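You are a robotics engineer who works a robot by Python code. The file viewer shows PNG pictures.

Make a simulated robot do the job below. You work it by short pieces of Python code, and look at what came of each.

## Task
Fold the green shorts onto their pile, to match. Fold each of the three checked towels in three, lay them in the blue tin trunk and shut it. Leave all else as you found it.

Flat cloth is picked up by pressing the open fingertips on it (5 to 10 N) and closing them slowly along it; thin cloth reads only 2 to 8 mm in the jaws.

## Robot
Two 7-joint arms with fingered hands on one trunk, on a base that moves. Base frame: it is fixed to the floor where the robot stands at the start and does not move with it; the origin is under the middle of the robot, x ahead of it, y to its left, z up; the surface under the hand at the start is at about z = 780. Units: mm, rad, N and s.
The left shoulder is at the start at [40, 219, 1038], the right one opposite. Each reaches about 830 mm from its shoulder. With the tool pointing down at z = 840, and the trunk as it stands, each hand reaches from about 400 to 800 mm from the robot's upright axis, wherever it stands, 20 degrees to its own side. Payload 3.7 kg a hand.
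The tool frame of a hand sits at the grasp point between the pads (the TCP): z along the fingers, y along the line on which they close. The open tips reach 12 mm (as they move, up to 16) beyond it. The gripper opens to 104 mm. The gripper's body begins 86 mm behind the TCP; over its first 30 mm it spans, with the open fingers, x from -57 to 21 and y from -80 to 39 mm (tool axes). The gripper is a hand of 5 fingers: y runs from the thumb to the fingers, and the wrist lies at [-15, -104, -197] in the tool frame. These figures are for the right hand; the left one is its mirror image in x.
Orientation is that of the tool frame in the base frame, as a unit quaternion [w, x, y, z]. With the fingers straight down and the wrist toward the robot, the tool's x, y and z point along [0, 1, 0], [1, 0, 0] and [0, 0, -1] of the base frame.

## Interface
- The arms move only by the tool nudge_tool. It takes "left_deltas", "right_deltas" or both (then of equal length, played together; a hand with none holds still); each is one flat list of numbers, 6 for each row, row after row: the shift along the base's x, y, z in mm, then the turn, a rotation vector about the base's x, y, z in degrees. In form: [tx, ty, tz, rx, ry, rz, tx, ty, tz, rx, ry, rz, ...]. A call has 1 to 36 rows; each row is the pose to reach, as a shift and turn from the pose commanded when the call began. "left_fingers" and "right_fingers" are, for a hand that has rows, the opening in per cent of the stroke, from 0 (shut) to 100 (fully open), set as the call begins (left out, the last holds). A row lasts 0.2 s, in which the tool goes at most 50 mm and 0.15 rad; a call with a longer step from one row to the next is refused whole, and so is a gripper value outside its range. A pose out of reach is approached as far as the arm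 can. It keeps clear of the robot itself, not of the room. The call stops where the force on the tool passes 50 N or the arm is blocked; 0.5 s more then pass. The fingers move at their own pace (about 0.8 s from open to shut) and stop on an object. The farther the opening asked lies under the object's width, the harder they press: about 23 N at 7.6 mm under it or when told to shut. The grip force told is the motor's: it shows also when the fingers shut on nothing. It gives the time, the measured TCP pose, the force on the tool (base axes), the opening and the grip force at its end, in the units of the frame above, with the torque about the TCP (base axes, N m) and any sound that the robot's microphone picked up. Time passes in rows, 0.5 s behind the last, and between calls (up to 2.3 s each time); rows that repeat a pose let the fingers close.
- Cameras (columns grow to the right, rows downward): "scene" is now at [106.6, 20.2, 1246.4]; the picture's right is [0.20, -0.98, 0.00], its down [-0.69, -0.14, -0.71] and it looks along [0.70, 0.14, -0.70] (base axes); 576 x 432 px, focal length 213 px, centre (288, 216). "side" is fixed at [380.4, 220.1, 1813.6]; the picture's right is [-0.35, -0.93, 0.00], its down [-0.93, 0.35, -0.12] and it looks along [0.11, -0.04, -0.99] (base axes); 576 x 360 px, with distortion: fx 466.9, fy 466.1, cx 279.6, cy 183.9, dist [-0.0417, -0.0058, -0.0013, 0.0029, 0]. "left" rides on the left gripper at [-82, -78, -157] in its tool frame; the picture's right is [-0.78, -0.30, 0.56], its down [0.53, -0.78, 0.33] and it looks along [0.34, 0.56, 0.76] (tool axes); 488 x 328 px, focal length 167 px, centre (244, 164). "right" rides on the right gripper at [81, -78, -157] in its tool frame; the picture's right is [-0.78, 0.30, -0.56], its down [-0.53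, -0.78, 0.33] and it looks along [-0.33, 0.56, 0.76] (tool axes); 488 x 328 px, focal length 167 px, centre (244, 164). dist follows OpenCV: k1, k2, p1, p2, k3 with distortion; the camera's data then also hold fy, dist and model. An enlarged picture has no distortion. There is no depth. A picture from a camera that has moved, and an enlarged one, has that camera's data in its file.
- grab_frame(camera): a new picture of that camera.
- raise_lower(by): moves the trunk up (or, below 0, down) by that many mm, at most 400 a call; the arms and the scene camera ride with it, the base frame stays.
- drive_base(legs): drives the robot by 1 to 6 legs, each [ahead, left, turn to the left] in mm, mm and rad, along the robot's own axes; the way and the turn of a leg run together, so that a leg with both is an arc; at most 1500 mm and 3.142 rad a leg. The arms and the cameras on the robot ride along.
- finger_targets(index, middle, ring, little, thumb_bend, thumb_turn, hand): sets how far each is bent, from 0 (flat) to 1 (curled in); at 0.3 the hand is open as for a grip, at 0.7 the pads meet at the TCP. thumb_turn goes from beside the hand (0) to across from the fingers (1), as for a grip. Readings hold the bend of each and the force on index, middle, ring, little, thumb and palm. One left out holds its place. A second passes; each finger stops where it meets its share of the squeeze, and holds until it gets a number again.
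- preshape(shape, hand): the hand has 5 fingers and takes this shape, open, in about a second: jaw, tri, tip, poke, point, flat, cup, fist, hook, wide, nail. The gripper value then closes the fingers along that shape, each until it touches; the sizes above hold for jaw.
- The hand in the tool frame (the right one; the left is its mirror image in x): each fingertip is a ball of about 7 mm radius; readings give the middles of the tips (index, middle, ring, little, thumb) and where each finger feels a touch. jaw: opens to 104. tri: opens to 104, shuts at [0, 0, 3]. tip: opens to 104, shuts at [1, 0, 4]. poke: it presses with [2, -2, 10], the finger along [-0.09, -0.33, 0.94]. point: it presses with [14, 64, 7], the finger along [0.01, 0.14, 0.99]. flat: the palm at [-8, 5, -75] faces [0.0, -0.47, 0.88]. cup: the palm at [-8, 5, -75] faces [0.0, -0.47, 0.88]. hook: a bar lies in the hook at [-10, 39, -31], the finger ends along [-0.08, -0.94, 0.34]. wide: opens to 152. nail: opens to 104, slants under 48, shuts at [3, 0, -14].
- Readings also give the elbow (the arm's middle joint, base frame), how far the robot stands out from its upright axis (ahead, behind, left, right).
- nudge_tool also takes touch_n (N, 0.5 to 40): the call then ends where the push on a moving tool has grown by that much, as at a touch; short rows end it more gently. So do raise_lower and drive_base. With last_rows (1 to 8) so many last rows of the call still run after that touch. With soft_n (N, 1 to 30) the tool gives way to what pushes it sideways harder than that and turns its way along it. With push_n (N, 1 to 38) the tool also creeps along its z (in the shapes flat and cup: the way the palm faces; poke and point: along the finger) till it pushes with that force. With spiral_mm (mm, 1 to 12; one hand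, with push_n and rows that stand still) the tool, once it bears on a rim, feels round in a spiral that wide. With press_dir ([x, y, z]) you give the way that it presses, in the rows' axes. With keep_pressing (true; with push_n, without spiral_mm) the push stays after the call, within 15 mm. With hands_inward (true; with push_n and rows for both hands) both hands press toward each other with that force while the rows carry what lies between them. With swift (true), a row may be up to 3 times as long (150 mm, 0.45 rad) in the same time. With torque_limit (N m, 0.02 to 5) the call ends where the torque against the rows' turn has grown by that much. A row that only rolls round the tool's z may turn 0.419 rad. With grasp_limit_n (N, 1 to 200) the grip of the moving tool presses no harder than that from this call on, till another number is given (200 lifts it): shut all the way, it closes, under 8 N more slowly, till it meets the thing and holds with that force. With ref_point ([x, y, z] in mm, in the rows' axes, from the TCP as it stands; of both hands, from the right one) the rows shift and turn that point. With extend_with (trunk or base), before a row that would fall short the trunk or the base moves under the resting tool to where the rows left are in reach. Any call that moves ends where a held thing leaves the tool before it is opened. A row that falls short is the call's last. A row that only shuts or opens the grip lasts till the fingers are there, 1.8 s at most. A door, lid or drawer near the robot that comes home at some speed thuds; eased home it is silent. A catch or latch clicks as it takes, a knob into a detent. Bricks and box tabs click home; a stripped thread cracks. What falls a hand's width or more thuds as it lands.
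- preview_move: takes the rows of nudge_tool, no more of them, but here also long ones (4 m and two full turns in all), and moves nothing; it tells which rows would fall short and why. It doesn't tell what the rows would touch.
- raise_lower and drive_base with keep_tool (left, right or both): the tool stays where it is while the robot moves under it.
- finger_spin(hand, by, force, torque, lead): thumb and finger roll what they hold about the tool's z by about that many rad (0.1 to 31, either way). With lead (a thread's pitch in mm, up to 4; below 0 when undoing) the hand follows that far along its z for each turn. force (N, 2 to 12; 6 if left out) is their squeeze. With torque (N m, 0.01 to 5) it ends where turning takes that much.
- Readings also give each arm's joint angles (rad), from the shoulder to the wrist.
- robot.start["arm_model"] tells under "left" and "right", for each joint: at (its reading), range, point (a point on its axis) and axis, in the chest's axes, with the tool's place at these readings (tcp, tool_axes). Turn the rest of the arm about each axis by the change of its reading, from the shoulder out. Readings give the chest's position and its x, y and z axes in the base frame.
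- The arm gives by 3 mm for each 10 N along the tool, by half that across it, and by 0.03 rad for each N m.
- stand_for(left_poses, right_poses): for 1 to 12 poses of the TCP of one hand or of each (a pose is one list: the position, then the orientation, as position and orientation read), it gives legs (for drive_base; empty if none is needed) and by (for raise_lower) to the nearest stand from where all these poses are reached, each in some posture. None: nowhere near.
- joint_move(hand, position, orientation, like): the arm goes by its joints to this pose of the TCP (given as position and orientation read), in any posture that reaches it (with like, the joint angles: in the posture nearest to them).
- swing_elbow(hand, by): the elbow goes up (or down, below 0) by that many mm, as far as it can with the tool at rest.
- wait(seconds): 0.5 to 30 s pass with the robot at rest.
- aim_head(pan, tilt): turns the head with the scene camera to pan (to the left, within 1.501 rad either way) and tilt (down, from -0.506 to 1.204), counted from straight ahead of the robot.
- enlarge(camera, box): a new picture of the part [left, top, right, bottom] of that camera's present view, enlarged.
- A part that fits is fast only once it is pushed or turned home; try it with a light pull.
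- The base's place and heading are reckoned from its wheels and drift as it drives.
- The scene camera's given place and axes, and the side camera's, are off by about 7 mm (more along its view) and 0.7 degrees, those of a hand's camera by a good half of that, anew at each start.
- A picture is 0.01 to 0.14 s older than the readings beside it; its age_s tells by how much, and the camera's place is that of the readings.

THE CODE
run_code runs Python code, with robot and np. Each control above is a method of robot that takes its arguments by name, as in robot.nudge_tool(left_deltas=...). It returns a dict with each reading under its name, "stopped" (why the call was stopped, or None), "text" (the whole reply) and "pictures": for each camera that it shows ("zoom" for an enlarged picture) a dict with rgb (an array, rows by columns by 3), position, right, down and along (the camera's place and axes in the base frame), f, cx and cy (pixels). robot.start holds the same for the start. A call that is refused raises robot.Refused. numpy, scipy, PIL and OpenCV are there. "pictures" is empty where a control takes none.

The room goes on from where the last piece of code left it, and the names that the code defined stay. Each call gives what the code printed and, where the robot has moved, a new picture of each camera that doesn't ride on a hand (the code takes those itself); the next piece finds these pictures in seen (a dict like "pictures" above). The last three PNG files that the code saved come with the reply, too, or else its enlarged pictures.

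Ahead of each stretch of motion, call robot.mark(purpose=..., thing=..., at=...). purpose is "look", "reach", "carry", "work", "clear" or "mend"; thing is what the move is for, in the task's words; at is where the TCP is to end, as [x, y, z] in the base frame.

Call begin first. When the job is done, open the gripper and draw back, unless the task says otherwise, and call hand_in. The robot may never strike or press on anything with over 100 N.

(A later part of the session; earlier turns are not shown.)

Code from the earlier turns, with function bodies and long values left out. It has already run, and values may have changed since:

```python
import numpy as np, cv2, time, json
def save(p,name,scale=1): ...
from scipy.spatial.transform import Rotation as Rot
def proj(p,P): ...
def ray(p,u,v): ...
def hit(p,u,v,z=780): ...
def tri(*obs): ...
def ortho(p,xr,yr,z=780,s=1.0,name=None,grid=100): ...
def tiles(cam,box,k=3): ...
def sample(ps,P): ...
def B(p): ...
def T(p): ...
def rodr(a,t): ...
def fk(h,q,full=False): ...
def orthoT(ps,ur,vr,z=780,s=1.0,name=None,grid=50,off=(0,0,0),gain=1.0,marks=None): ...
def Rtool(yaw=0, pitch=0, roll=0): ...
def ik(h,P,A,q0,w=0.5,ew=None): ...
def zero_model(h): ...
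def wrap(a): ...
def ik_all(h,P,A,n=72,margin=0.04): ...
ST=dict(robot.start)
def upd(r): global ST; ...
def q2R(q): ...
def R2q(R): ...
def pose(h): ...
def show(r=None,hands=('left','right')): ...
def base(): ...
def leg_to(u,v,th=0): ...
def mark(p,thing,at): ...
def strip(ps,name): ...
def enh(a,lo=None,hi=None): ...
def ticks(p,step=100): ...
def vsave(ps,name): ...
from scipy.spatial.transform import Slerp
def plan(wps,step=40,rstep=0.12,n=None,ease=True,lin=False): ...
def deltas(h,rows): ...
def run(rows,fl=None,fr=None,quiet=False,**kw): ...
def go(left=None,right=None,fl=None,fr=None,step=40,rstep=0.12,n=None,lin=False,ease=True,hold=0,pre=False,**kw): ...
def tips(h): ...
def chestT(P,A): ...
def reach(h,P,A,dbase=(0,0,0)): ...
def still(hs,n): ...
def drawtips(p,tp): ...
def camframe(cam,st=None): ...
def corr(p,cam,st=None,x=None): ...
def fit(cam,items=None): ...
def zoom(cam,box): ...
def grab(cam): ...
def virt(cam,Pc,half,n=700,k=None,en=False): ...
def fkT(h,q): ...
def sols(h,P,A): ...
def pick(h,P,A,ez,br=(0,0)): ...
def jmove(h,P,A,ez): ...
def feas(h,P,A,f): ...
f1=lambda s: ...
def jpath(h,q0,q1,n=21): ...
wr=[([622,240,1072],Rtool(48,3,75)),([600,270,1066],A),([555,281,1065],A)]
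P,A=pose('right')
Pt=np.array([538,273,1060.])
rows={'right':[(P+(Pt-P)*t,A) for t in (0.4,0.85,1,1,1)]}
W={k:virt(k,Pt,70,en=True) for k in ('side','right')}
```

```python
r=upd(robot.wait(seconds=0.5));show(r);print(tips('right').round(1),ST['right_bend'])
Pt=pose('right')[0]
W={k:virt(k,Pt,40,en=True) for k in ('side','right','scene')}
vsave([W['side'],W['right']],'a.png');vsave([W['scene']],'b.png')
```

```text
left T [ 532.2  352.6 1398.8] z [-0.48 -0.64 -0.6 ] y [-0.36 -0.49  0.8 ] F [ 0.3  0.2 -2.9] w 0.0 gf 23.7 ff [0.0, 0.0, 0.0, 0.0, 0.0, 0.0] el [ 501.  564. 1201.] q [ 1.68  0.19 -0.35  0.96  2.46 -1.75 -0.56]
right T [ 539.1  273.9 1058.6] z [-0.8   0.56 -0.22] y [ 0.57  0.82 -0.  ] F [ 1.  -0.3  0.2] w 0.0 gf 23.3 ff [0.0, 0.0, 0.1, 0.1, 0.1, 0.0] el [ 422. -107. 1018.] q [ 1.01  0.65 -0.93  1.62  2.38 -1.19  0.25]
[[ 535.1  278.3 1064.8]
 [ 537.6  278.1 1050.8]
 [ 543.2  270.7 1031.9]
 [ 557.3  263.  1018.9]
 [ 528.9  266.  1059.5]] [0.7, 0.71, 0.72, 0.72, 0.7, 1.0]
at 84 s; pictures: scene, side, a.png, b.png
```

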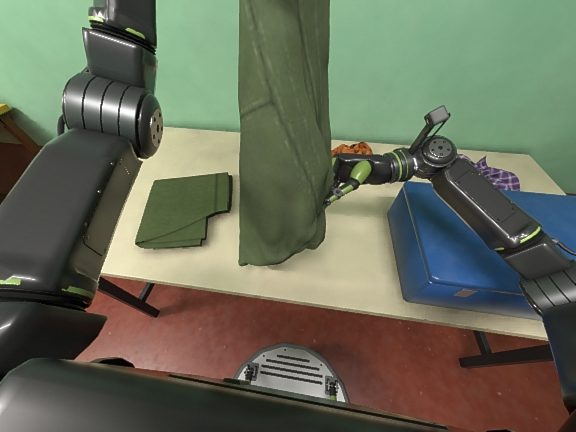

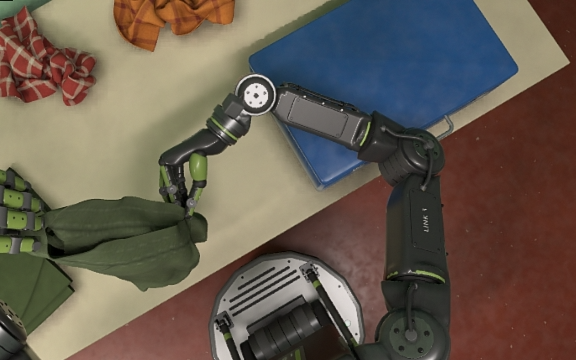

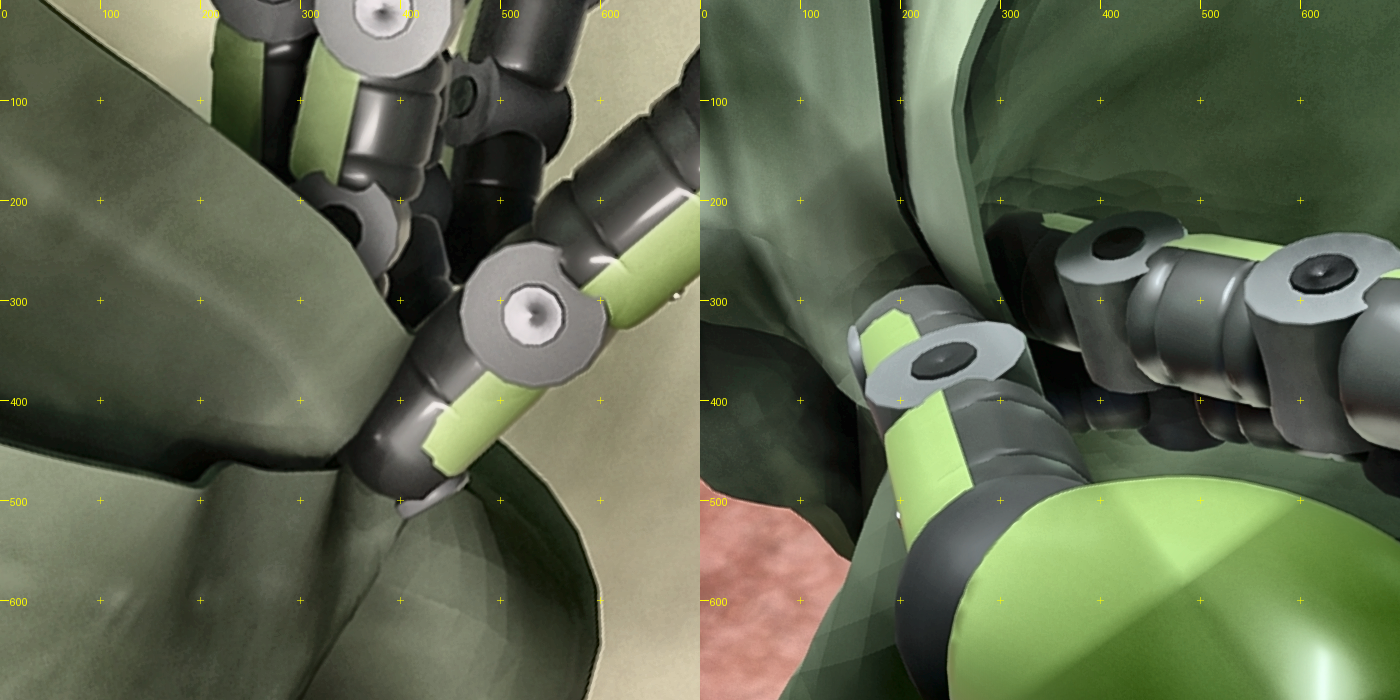

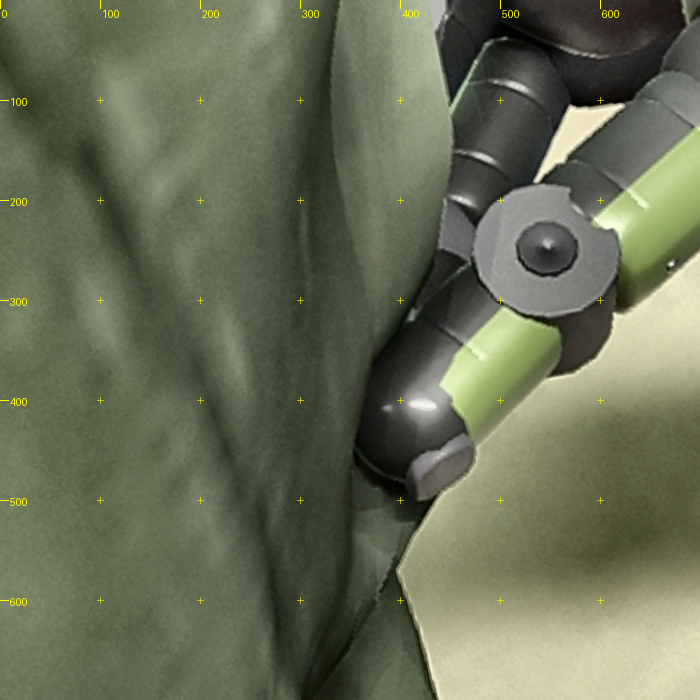

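```python
PL,AL=pose('left');PR,AR=pose('right')
AL1,AR1=Rtool(-65,45),Rtool(20,35,25)
m0=(PL+PR)/2;m1=np.array([570,320,1335.]);d0=(PL-PR);L0=np.linalg.norm(d0);a0=np.arctan2(d0[2],d0[1])
wl=[];wr=[]
for t in (0.25,0.5,0.75,1):
    a=a0*(1-t);L=L0+(335-L0)*min(1,2*t);d=np.array([d0[0]*(1-t),L*np.cos(a),L*np.sin(a)]);m=m0+(m1-m0)*t
    wl.append((m+d/2,Slerp([0,1],Rot.from_matrix([AL,AL1]))(t).as_matrix()));wr.append((m-d/2,Slerp([0,1],Rot.from_matrix([AR,AR1]))(t).as_matrix()))
    print(wl[-1][0].round(),wr[-1][0].round(),reach('left',*wl[-1]),reach('right',*wr[-1]))
go(left=wl,right=wr,pre=True)
mark('work','green shorts',wr[-1][0])
r=go(left=wl,right=wr,step=28,rstep=0.1)
vsave([virt('scene',[570,320,1080],330),virt('side',[570,320,1150],300)],'a.png')
vsave([virt('left',pose('left')[0],70,en=True),virt('right',pose('right')[0],70,en=True)],'b.png')
```

```text
[ 542.  406. 1400.] [ 547.  224. 1111.] (26, 1182, 1372) (25, 933, 1338)
[ 551.  448. 1386.] [ 555.  186. 1178.] (26, 1163, 1391) (28, 985, 1387)
[ 561.  476. 1364.] [ 562.  160. 1253.] (24, 1138, 1395) (29, 1065, 1404)
[ 570.  488. 1335.] [ 570.  152. 1335.] (31, 1110, 1452) (30, 1155, 1404)
14 rows: every row is in reach
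left fingertips at the last pose, as now bent (base frame): [[475.0, 570.0, 1332.0], [490.0, 580.0, 1331.0], [502.0, 591.0, 1335.0], [510.0, 606.0, 1344.0], [476.0, 583.0, 1324.0]]
right fingertips at the last pose, as now bent (base frame): [[535.0, 253.0, 1336.0], [543.0, 243.0, 1330.0], [548.0, 224.0, 1324.0], [553.0, 205.0, 1328.0], [527.0, 246.0, 1327.0]]
left T [ 568.   485.8 1335.7] z [ 0.29 -0.64 -0.71] y [ 0.3  -0.64  0.71] F [-0.  -1.9 -0.5] w 0.0 gf 23.5 ff [0.0, 0.1, 0.1, 0.1, 0.1, 0.0] el [ 394.  757. 1136.] q [ 1.41  0.91 -0.3   1.72  2.   -1.31 -0.14]
right T [ 569.3  154.4 1336.1] z [ 0.42  0.52 -0.74] y [0.85 0.05 0.52] F [ 0.2  2.3 -1.9] w 0.0 gf 22.6 ff [0.0, 0.0, 0.0, 0.0, 0.0, 0.0] el [ 365. -179. 1227.] q [ 1.93  0.98 -0.87  2.06  1.42 -1.33  1.18]
["left joints allow a turn about the tool's z of: [1.396, -3.491]", "right joints allow a turn about the tool's z of: [2.618, -3.491]", 'stops so far: 1']
at 91 s; pictures: scene, side, a.png, b.png
```

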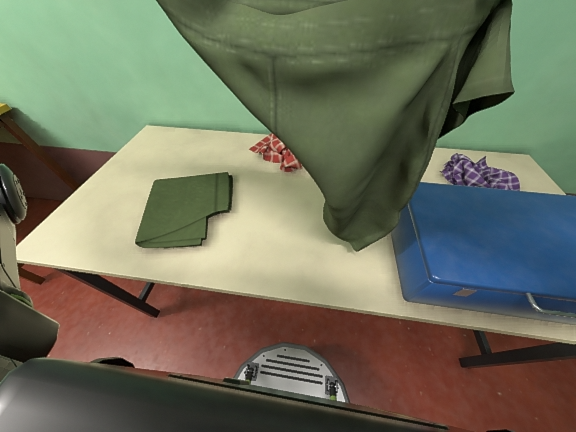

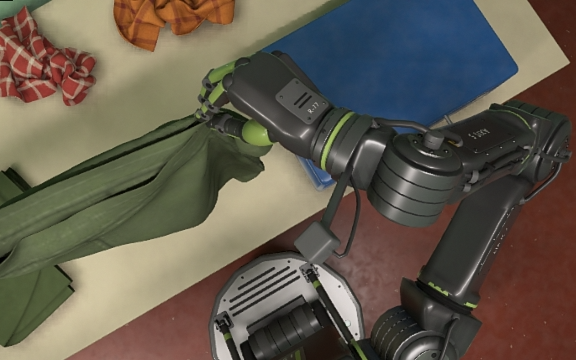

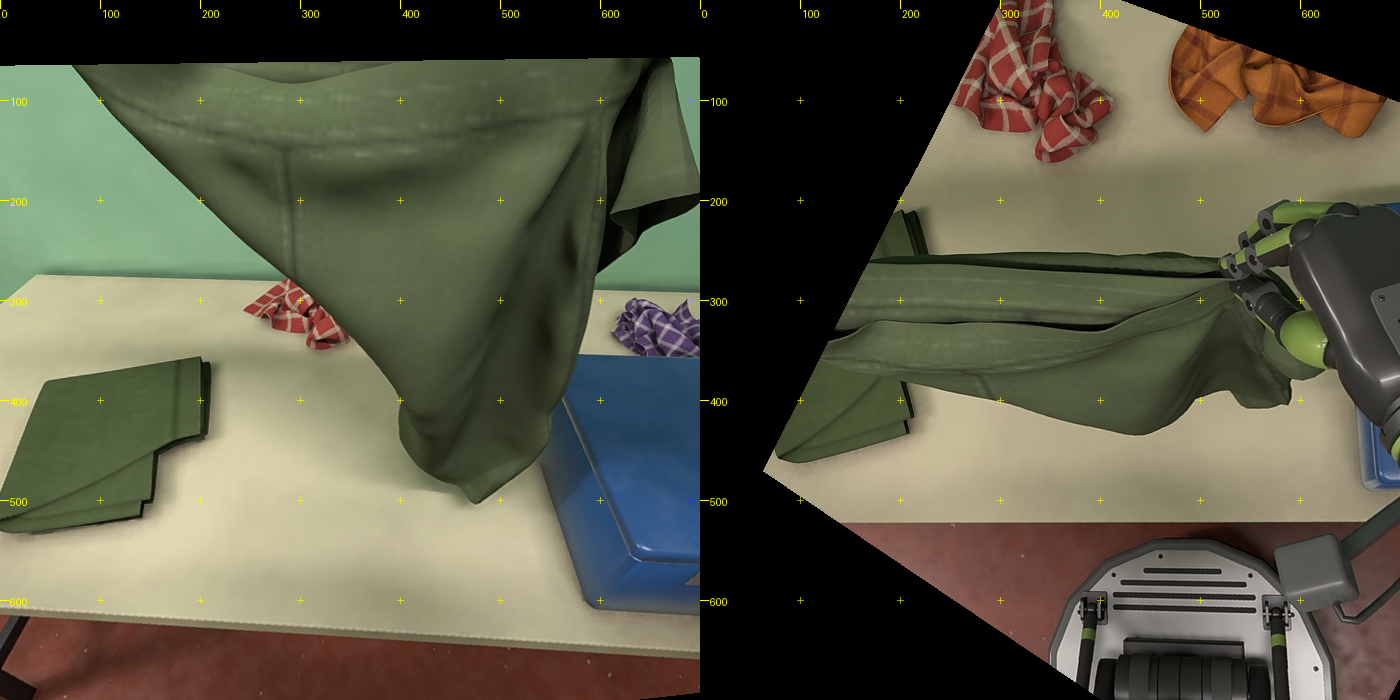

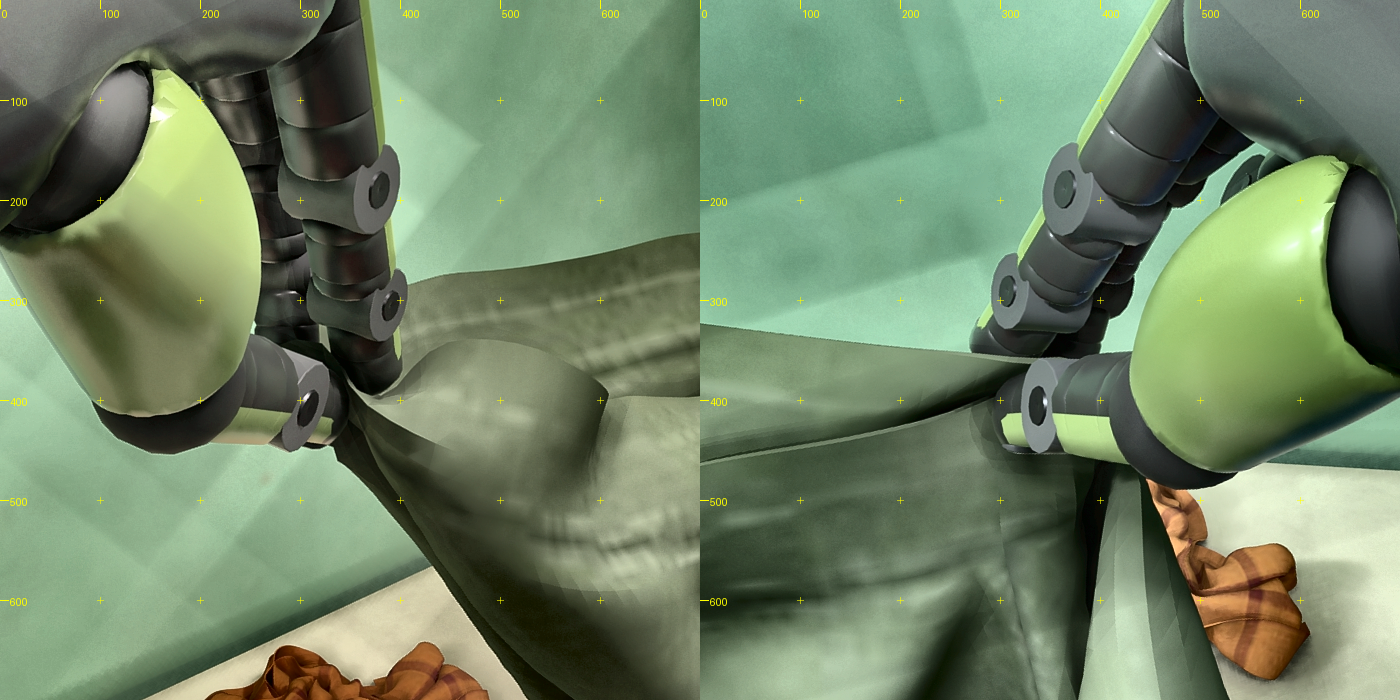

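```python
Pt=pose('right')[0]
vsave([virt('left',Pt-[0,0,15],70,en=True),virt('side',Pt-[0,0,15],70,en=True)],'a.png')
vsave([virt('right',Pt-[0,0,60],130,en=True),virt('left',Pt-[0,-60,120],260,en=True)],'b.png')
print(tips('right').round(1),ST['right_bend'],ST['right_fingertips'],ST['left_fingertips'])
```

```text
[[ 569.9  162.9 1336.7]
 [ 575.8  152.5 1329.7]
 [ 577.9  131.7 1323.8]
 [ 579.1  111.4 1327.4]
 [ 561.1  155.8 1327.1]] [0.7, 0.7, 0.72, 0.72, 0.7, 1.0] [[7.3, 1.3, 4.2], [-6.4, 2.1, 6.5], [-27.2, -0.2, 0.9], [-43.4, 1.7, -11.8], [-0.1, -11.6, 3.9]] [[-6.6, -0.7, 3.8], [11.7, -1.1, 4.1], [28.8, 0.7, -0.1], [42.8, 0.8, -12.6], [1.5, -12.3, 2.6]]
at 91 s; pictures: a.png, b.png
```

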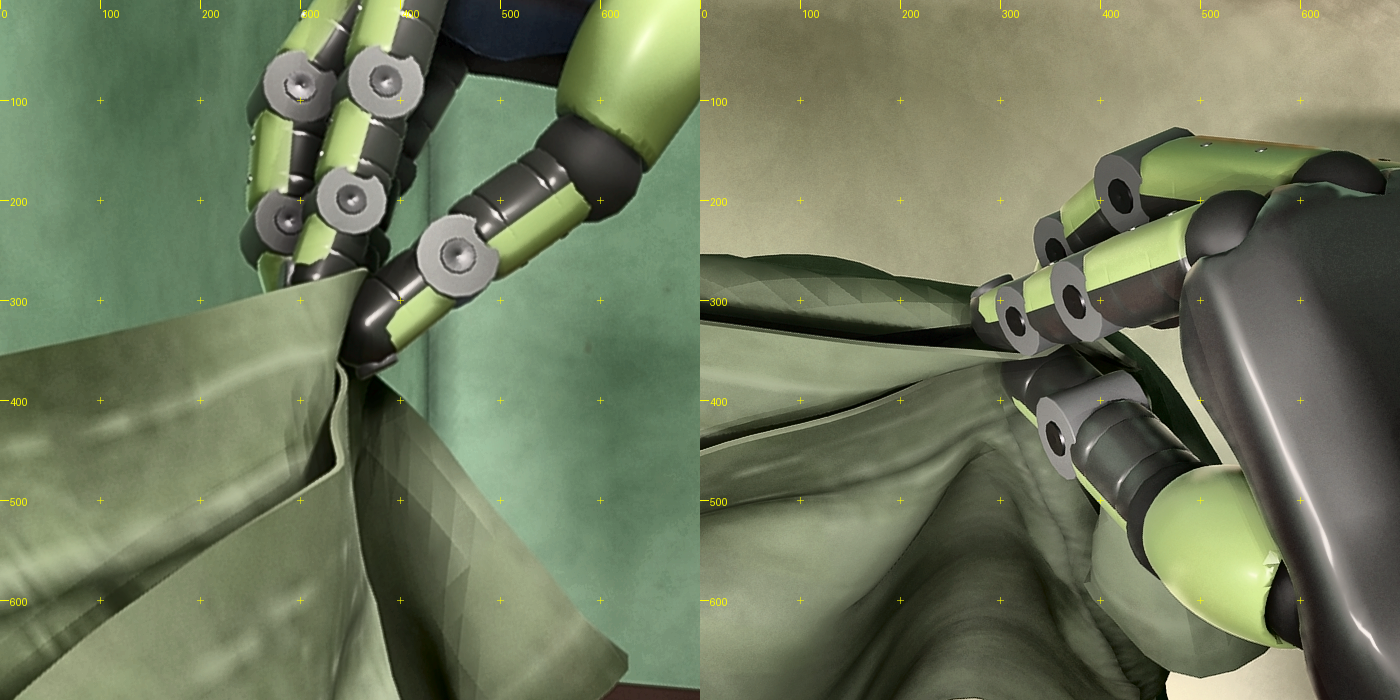

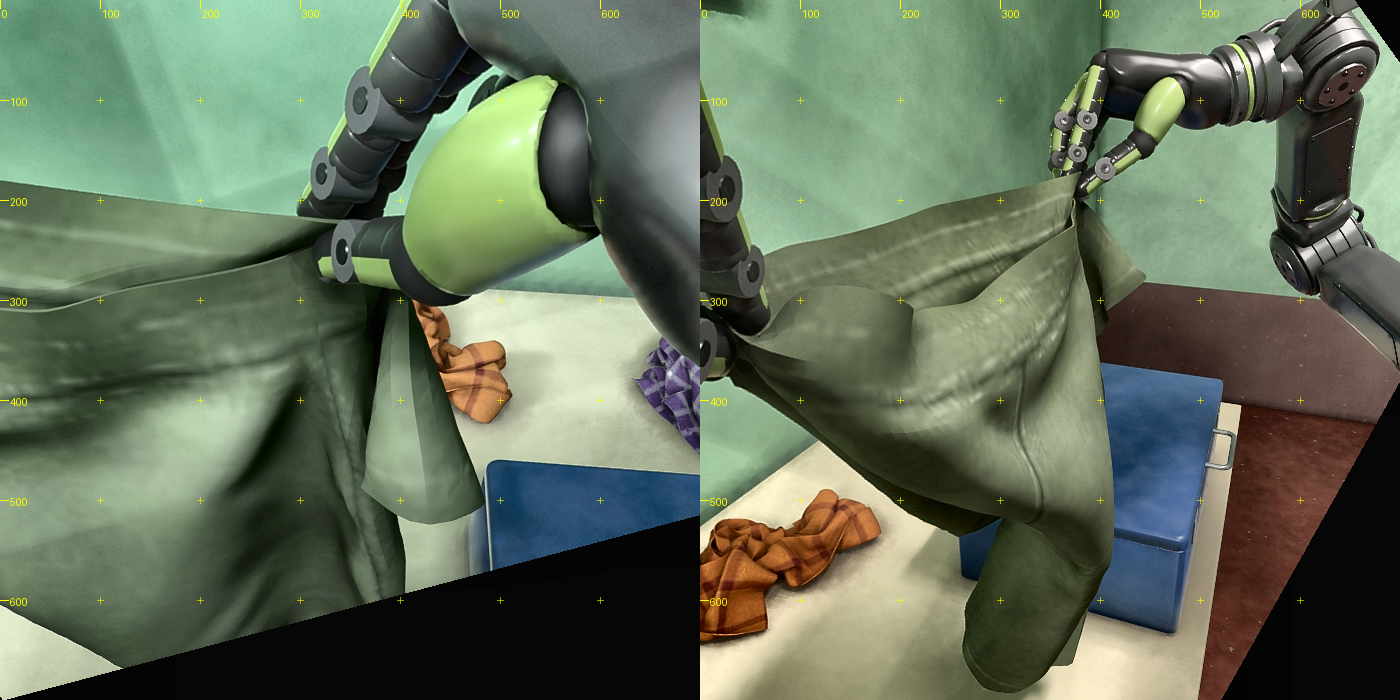

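```python
mark('mend','green shorts',pose('right')[0])
r=upd(robot.finger_targets(middle=0.52,ring=0.5,little=0.5,hand='right'));show(r);print(ST['right_bend'],ST['right_fingertips'])
Pt=pose('right')[0]
vsave([virt('left',Pt-[0,0,15],70,en=True),virt('left',Pt-[0,-60,120],260,en=True)],'a.png')
```

```text
left T [ 567.5  487.4 1335.6] z [ 0.29 -0.64 -0.71] y [ 0.3  -0.64  0.71] F [-0.3  0.7 -2.1] w 0.0 gf 23.3 ff [0.1, 0.0, 0.1, 0.0, 0.0, 0.0] el [ 394.  757. 1136.] q [ 1.41  0.91 -0.3   1.71  2.   -1.31 -0.14]
right T [ 568.9  154.2 1336.6] z [ 0.42  0.52 -0.74] y [0.85 0.05 0.52] F [-0.1  0.1  0.6] w 8.4 gf 0.1 ff [0.0, 0.0, 0.0, 0.0, 0.0, 0.0] el [ 363. -183. 1222.] q [ 1.93  0.98 -0.87  2.06  1.42 -1.33  1.18]
[0.73, 0.53, 0.5, 0.5, 0.79, 1.0] [[5.6, -5.0, 1.4], [-10.7, 30.4, 3.9], [-26.1, 32.9, -0.3], [-43.0, 35.3, -11.4], [-4.2, 15.8, -6.9]]
at 97 s; pictures: scene, side, a.png
```

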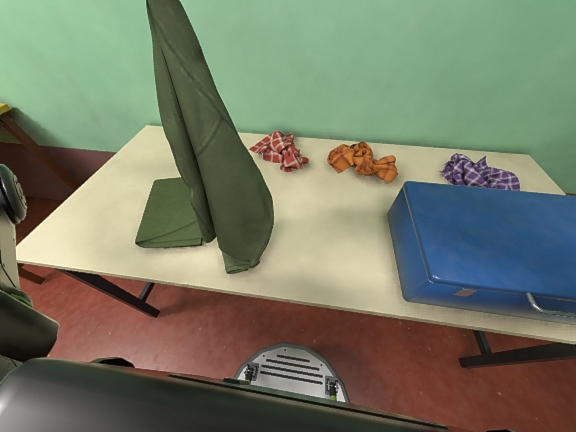

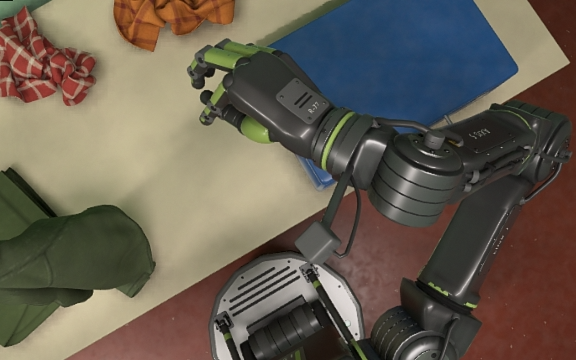

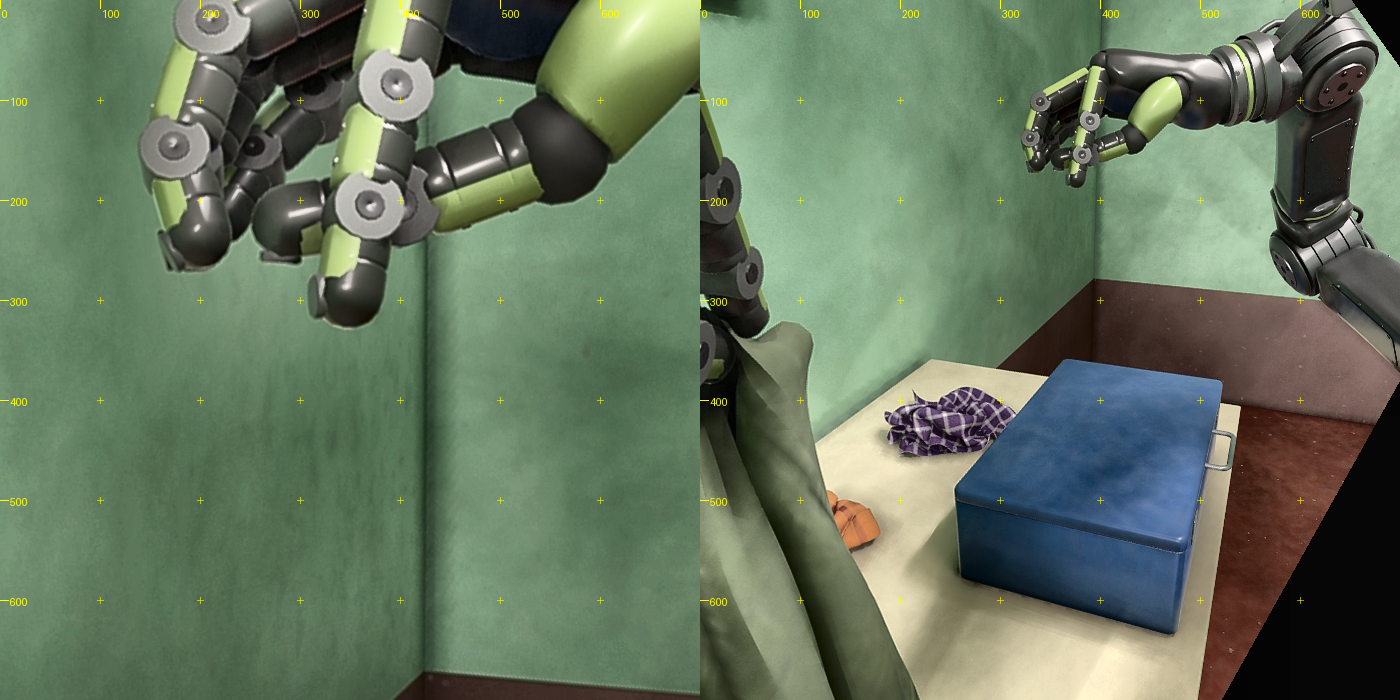

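```python
c=[570,450,1020]
W={k:virt(k,c,220,en=True) for k in ('side','scene','left','right')}
vsave([W['scene'],W['side']],'a.png');vsave([W['left'],W['right']],'b.png')
```

```text
at 97 s; pictures: a.png, b.png
```

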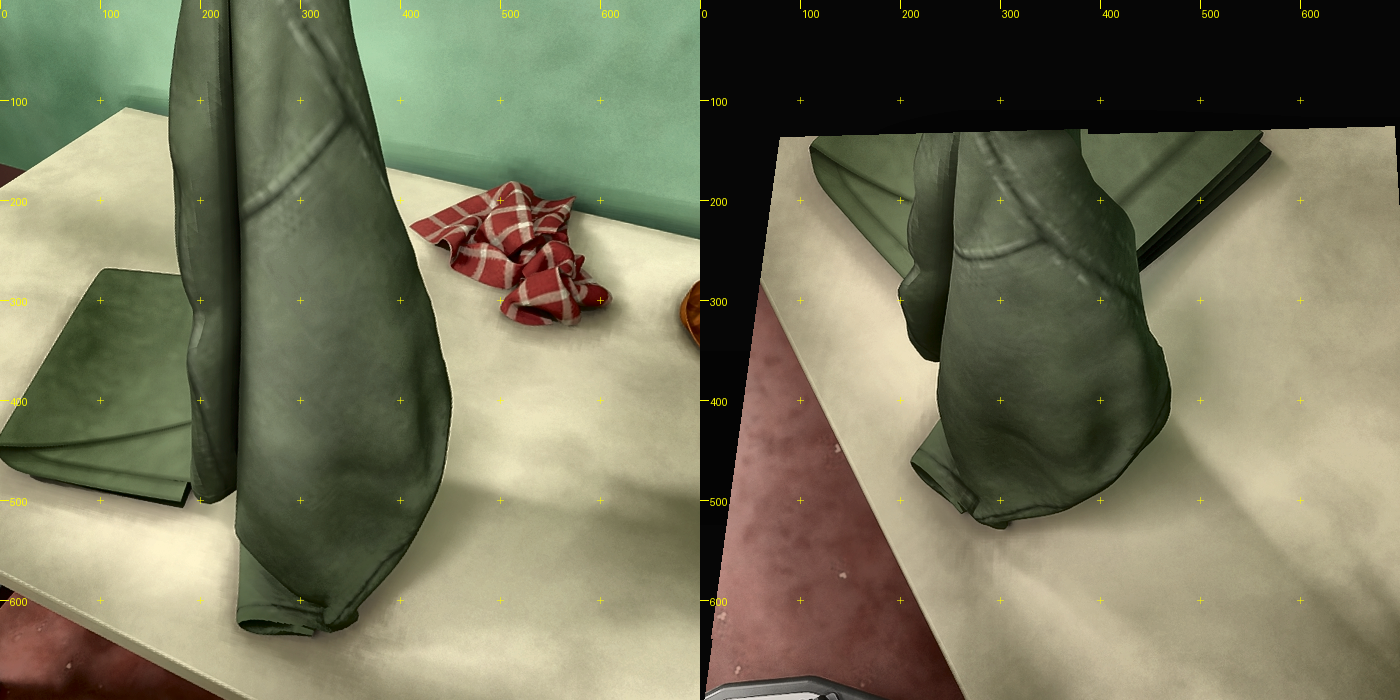

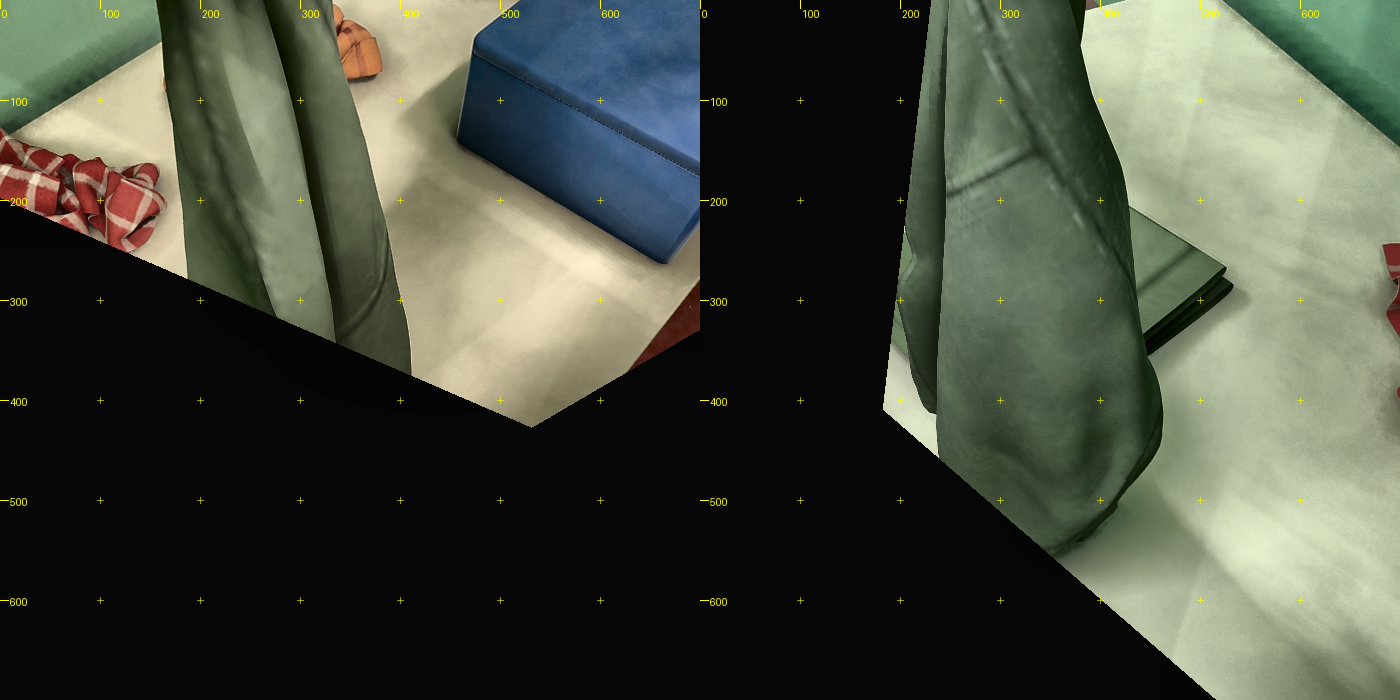

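```python
wl=[([530,350,1400],Rtool(-128,52))]; wr=[([650,170,1250],Rtool(28,25,40)),([650,200,1110],Rtool(45,5,58))]
wl=[([560,430,1385],Rtool(-98,48))]+wl
go(left=wl,right=wr,pre=True)
mark('mend','green shorts',wr[-1][0])
r=go(left=wl,right=wr,fr=42,step=26,rstep=0.08)
print(ST['right_bend'],ST['right_fingertips'])
upd(robot.wait(seconds=0.5))
W={k:virt(k,[570,280,1070],100,en=True) for k in ('side','right')}
vsave([W['side'],W['right']],'a.png')
```

```text
13 rows: every row is in reach
left fingertips at the last pose, as now bent (base frame): [[459.0, 435.0, 1397.0], [475.0, 425.0, 1396.0], [490.0, 420.0, 1399.0], [507.0, 421.0, 1407.0], [470.0, 438.0, 1388.0]]
right fingertips at the last pose, as now bent (base frame): [[602.0, 302.0, 1114.0], [630.0, 326.0, 1099.0], [642.0, 322.0, 1088.0], [657.0, 311.0, 1081.0], [624.0, 310.0, 1110.0]]
left T [ 531.9  349.8 1398.7] z [-0.48 -0.63 -0.62] y [-0.38 -0.49  0.79] F [-0.8 -0.8 -3.3] w 0.0 gf 22.9 ff [0.0, 0.1, 0.0, 0.0, 0.0, 0.0] el [ 503.  561. 1203.] q [ 1.7   0.18 -0.35  0.94  2.46 -1.77 -0.57]
right T [ 651.3  196.4 1108.2] z [-0.54  0.66 -0.53] y [0.76 0.65 0.05] F [ 0.   0.8 -0.5] w 43.1 gf 0.1 ff [0.0, 0.0, 0.0, 0.0, 0.0, 0.1] el [ 435. -121. 1085.] q [ 1.26  0.7  -0.87  1.37  2.18 -1.3   0.22]
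["left joints allow a turn about the tool's z of: [0.349, -2.618]", "right joints allow a turn about the tool's z of: [1.92, -1.222]", 'stops so far: 1']
[0.53, 0.53, 0.53, 0.53, 0.54, 1.0] [[6.0, 29.2, 4.2], [-11.4, 28.2, 4.0], [-26.5, 30.4, 0.1], [-42.8, 31.2, -11.9], [0.4, -29.6, 2.6]]
at 103 s; pictures: scene, side, a.png
```

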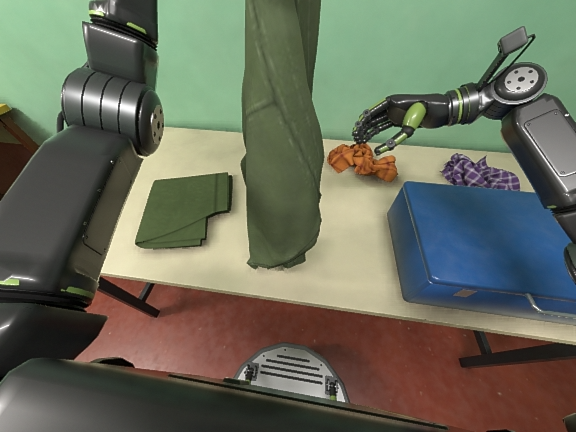

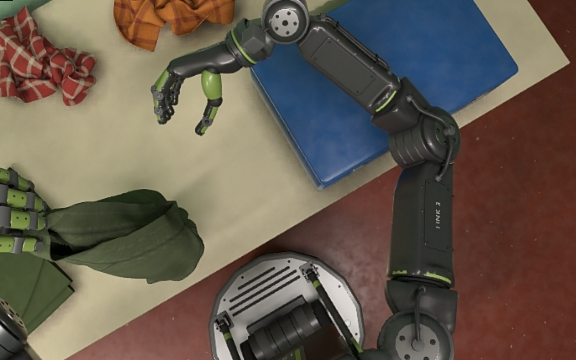

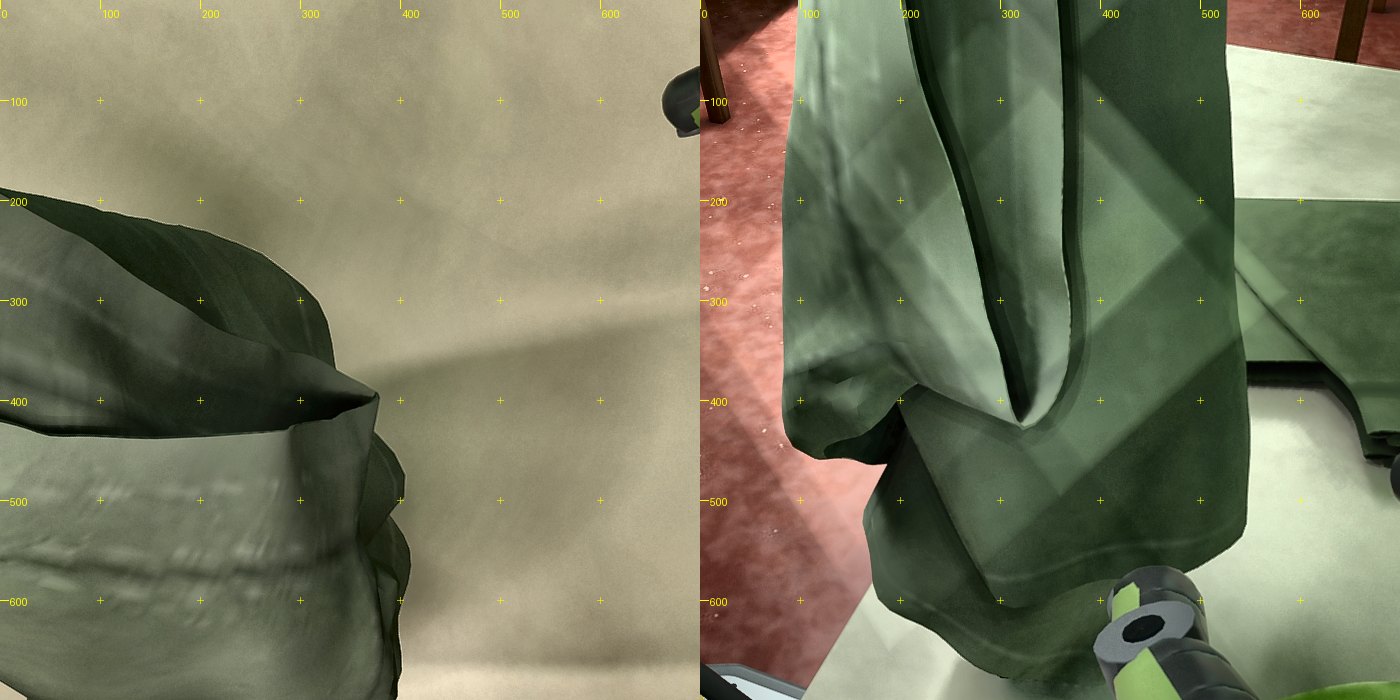

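```python
def tricurve(pa,uv,pb,poly,rng=(80,900)):
    o,d=ray(pa,*uv);ts=np.arange(rng[0],rng[1],0.5);X=o+ts[:,None]*d;q=proj(pb,X);poly=np.array(poly,float)
    pp=np.concatenate([np.linspace(a,b,40) for a,b in zip(poly[:-1],poly[1:])])
    D=np.linalg.norm(q[:,None]-pp[None],axis=2).min(1);i=D.argmin();return T(X[i]).round(1),round(D[i],1)
X,e=tri((W['side'],378,394),(W['right'],322,427));print('corner',T(X).round(1),e)
X,e=tri((W['side'],358,548),(W['right'],217,385));print('band foot',T(X).round(1),e)
front=[(378,394),(330,418),(290,428),(200,436),(100,437),(40,433),(0,420)]
back=[(378,394),(335,368),(305,353),(250,340),(215,328),(150,285),(100,245),(0,195)]
for uv in ((300,365),(284,300),(260,200),(222,100)): print('front',tricurve(W['right'],uv,W['side'],front))
for uv in ((362,380),(371,300),(363,200),(362,100)): print('back',tricurve(W['right'],uv,W['side'],back))
```

```text
corner [ 562.5  276.4 1039.8] [0.3, 0.3]
band foot [ 519.6  285.2 1034.6] [2.4, 2.4]
front (array([ 557.6,  272.3, 1066.9]), np.float64(0.6))
front (array([ 549.5,  281.2, 1081.6]), np.float64(0.3))
front (array([ 541.3,  286.9, 1109.8]), np.float64(0.4))
front (array([ 535.8,  280.6, 1141.3]), np.float64(0.4))
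back (array([ 570.1,  290.3, 1049.7]), np.float64(0.5))
back (array([ 570.1,  297.7, 1075.2]), np.float64(0.4))
back (array([ 565.9,  301.4, 1106.5]), np.float64(0.7))
back (array([ 563.9,  305.7, 1134.4]), np.float64(0.6))
at 103 s; pictures: none, as the robot has not moved
```

```python
A=Rtool(45,5,58)
wr=[([590,243,1108],A),([563,262,1103],A),([530,278,1097],A),([524,273,1066],A)]
mark('reach','green shorts',wr[-1][0])
r=go(right=wr,fr=32,step=14)
print(tips('right').round())
W={k:virt(k,[540,280,1062],70,en=True) for k in ('side','right')}
vsave([W['side'],W['right']],'a.png')
```

```text
right T [ 523.9  275.  1067.2] z [-0.53  0.66 -0.53] y [0.76 0.65 0.04] F [-0.8  0.9  0.2] w 33.7 gf 0.0 ff [0.0, 0.0, 0.1, 0.0, 0.0, 0.0] el [ 394. -154. 1059.] q [ 1.1   0.85 -0.95  2.01  2.   -0.91  0.56]
["right joints allow a turn about the tool's z of: [2.967, -2.443]", 'stops so far: 1']
[[ 538.  295. 1072.]
 [ 545.  289. 1057.]
 [ 553.  281. 1046.]
 [ 566.  268. 1038.]
 [ 504.  261. 1065.]]
at 107 s; pictures: scene, side, a.png
```

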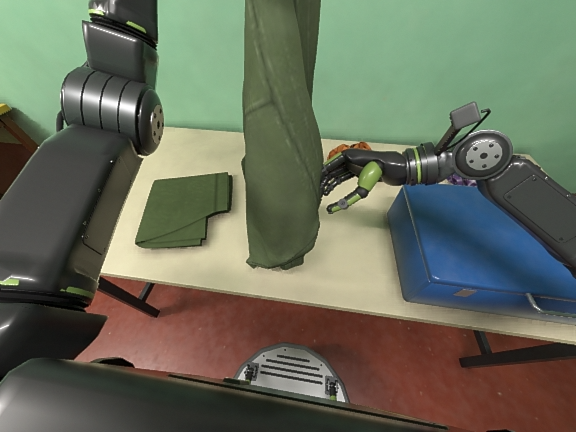

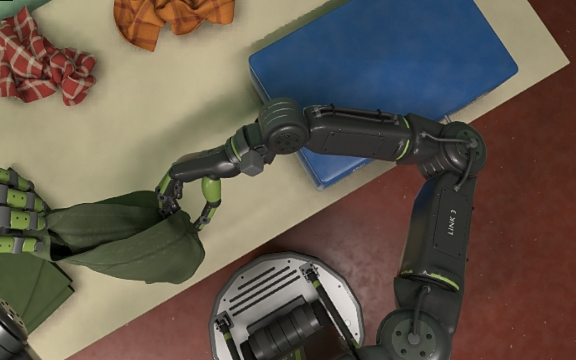

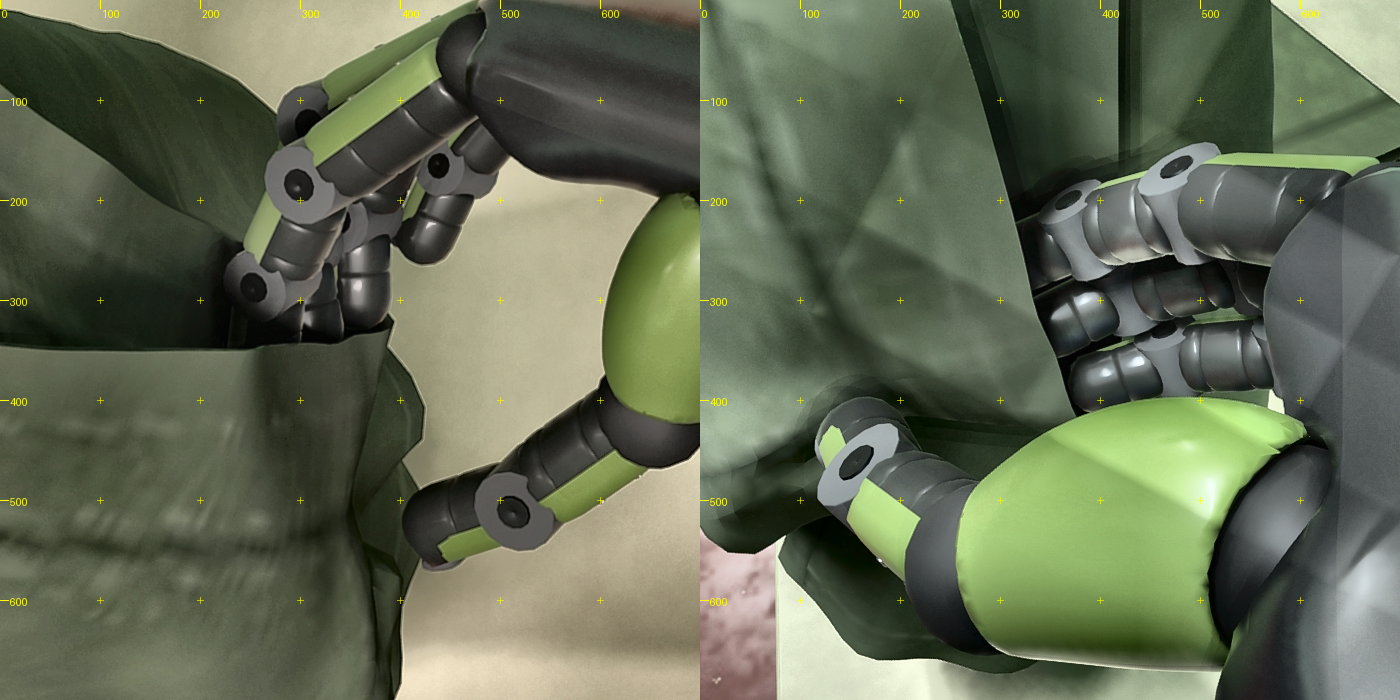

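```python
P,A=pose('right')
r=go(right=[(P+[-12,6,-3],A)],step=8,quiet=True)
P,A=pose('right')
r=run({'right':[(P+A[:,1]*d,A) for d in (4,8,11,12,12,12,12)]},fr=0,grasp_limit_n=200); print(ST['time_s'])
print(tips('right').round(),ST['right_fingertips'])
W={k:virt(k,pose('right')[0],60,en=True) for k in ('side','right')}
vsave([W['side'],W['right']],'a.png')
```

```text
right T [ 520.7  288.5 1064.5] z [-0.53  0.66 -0.53] y [0.76 0.65 0.04] F [ 0.3 -0.5 -0.3] w 0.2 gf 22.7 ff [0.0, 0.1, 0.0, 0.0, 0.0, 0.0] el [ 403. -146. 1055.] q [ 1.11  0.82 -0.97  2.02  1.95 -0.89  0.6 ]
["right joints allow a turn about the tool's z of: [2.967, -2.618]", 'stops so far: 1']
110.0
[[ 519.  296. 1069.]
 [ 524.  289. 1052.]
 [ 530.  279. 1042.]
 [ 545.  266. 1035.]
 [ 510.  284. 1062.]] [[7.4, 3.8, 3.6], [-11.6, 2.1, 5.1], [-26.4, 0.0, 0.6], [-42.7, 2.3, -12.1], [0.3, -11.1, 3.6]]
at 111 s; pictures: scene, side, a.png
```

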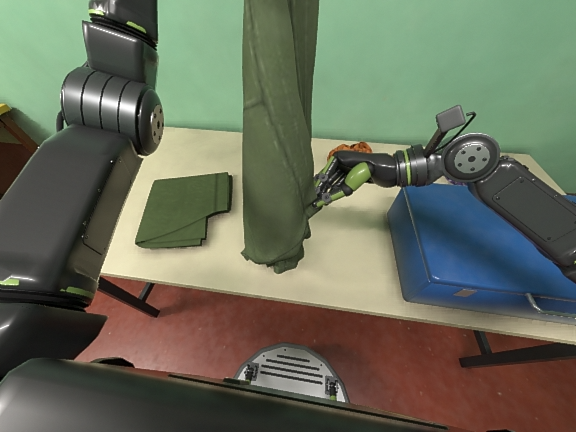

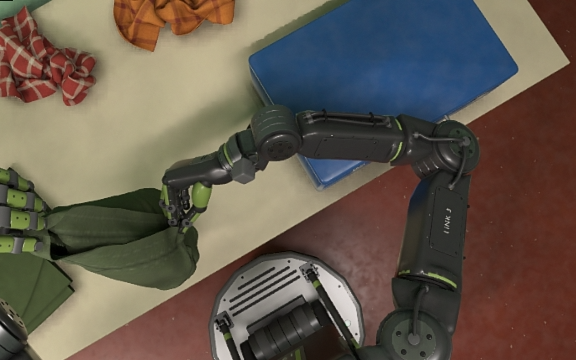

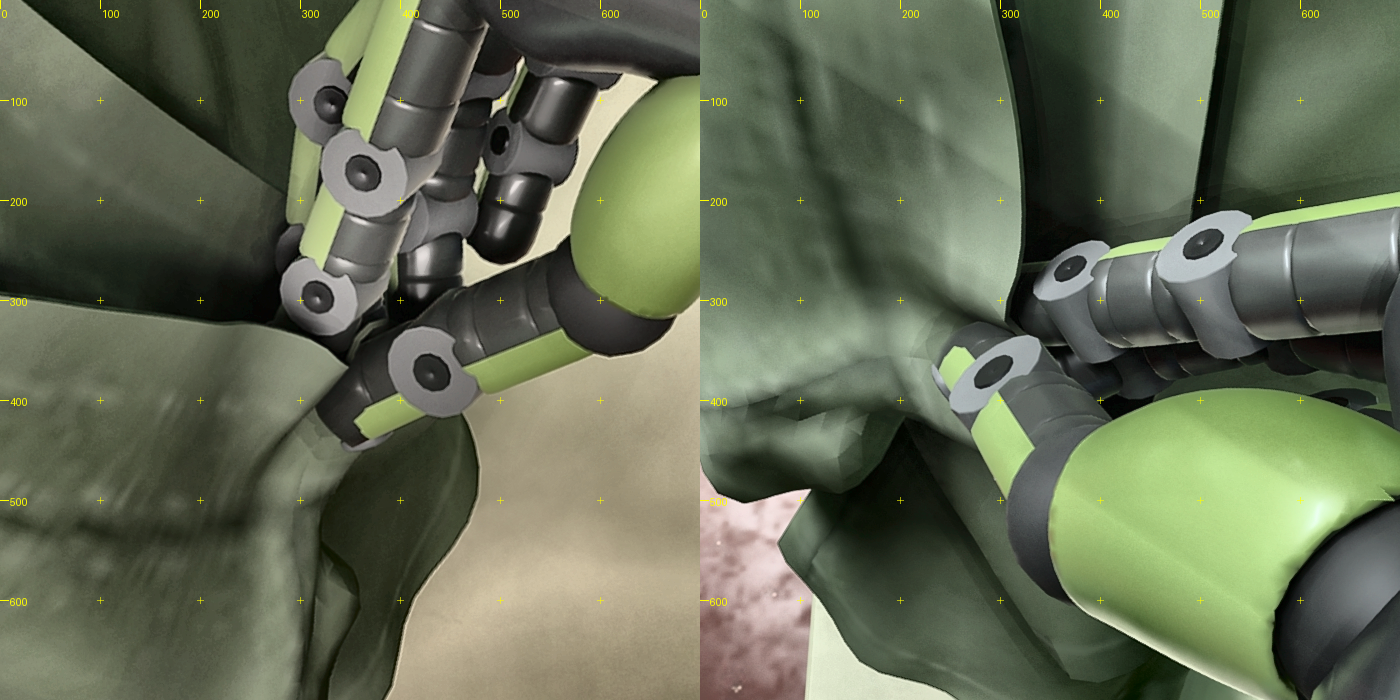

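```python
def swing(m1,L1,AL1,AR1,ts=(0.25,0.5,0.75,1),dirf=(0,1,0)):
    PL,AL=pose('left');PR,AR=pose('right')
    m0=(PL+PR)/2;m1=np.array(m1,float);d0=PL-PR;L0=np.linalg.norm(d0);e0=d0/L0;e1=np.array(dirf,float);e1/=np.linalg.norm(e1)
    k=np.cross(e0,e1);ang=np.arctan2(np.linalg.norm(k),e0@e1);k/=np.linalg.norm(k)
    wl=[];wr=[]
    for t in ts:
        d=(L0+(L1-L0)*t)*(rodr(k,ang*t)@e0);m=m0+(m1-m0)*t
        wl.append((m+d/2,Slerp([0,1],Rot.from_matrix([AL,AL1]))(t).as_matrix()));wr.append((m-d/2,Slerp([0,1],Rot.from_matrix([AR,AR1]))(t).as_matrix()))
    return wl,wr
wl,wr=swing([600,320,1310],338,Rtool(-65,42),Rtool(20,32,20))
mark('work','green shorts',wr[-1][0])
r=go(left=wl,right=wr,step=28,rstep=0.1)
vsave([virt('scene',[600,320,1050],340),virt('side',[600,320,1150],300)],'a.png')
vsave([virt('left',pose('right')[0]+[0,80,-100],260,en=True),virt('right',pose('left')[0]+[0,-80,-100],260,en=True)],'b.png')
```

```text
left T [ 599.9  488.8 1309.1] z [ 0.28 -0.61 -0.74] y [ 0.3  -0.68  0.67] F [-0.8 -1.  -2.2] w 0.0 gf 23.3 ff [0.1, 0.0, 0.1, 0.0, 0.1, 0.1] el [ 399.  752. 1127.] q [ 1.39  0.88 -0.35  1.65  1.99 -1.33 -0.24]
right T [ 600.   150.9 1309.6] z [ 0.4   0.45 -0.8 ] y [0.86 0.12 0.5 ] F [ 0.6  0.3 -0.3] w 0.2 gf 22.7 ff [0.0, 0.0, 0.0, 0.0, 0.0, 0.0] el [ 377. -172. 1216.] q [ 1.85  0.94 -0.88  2.01  1.38 -1.34  1.04]
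["left joints allow a turn about the tool's z of: [1.396, -3.491]", "right joints allow a turn about the tool's z of: [2.793, -3.316]", 'stops so far: 1']
at 121 s; pictures: scene, side, a.png, b.png
```

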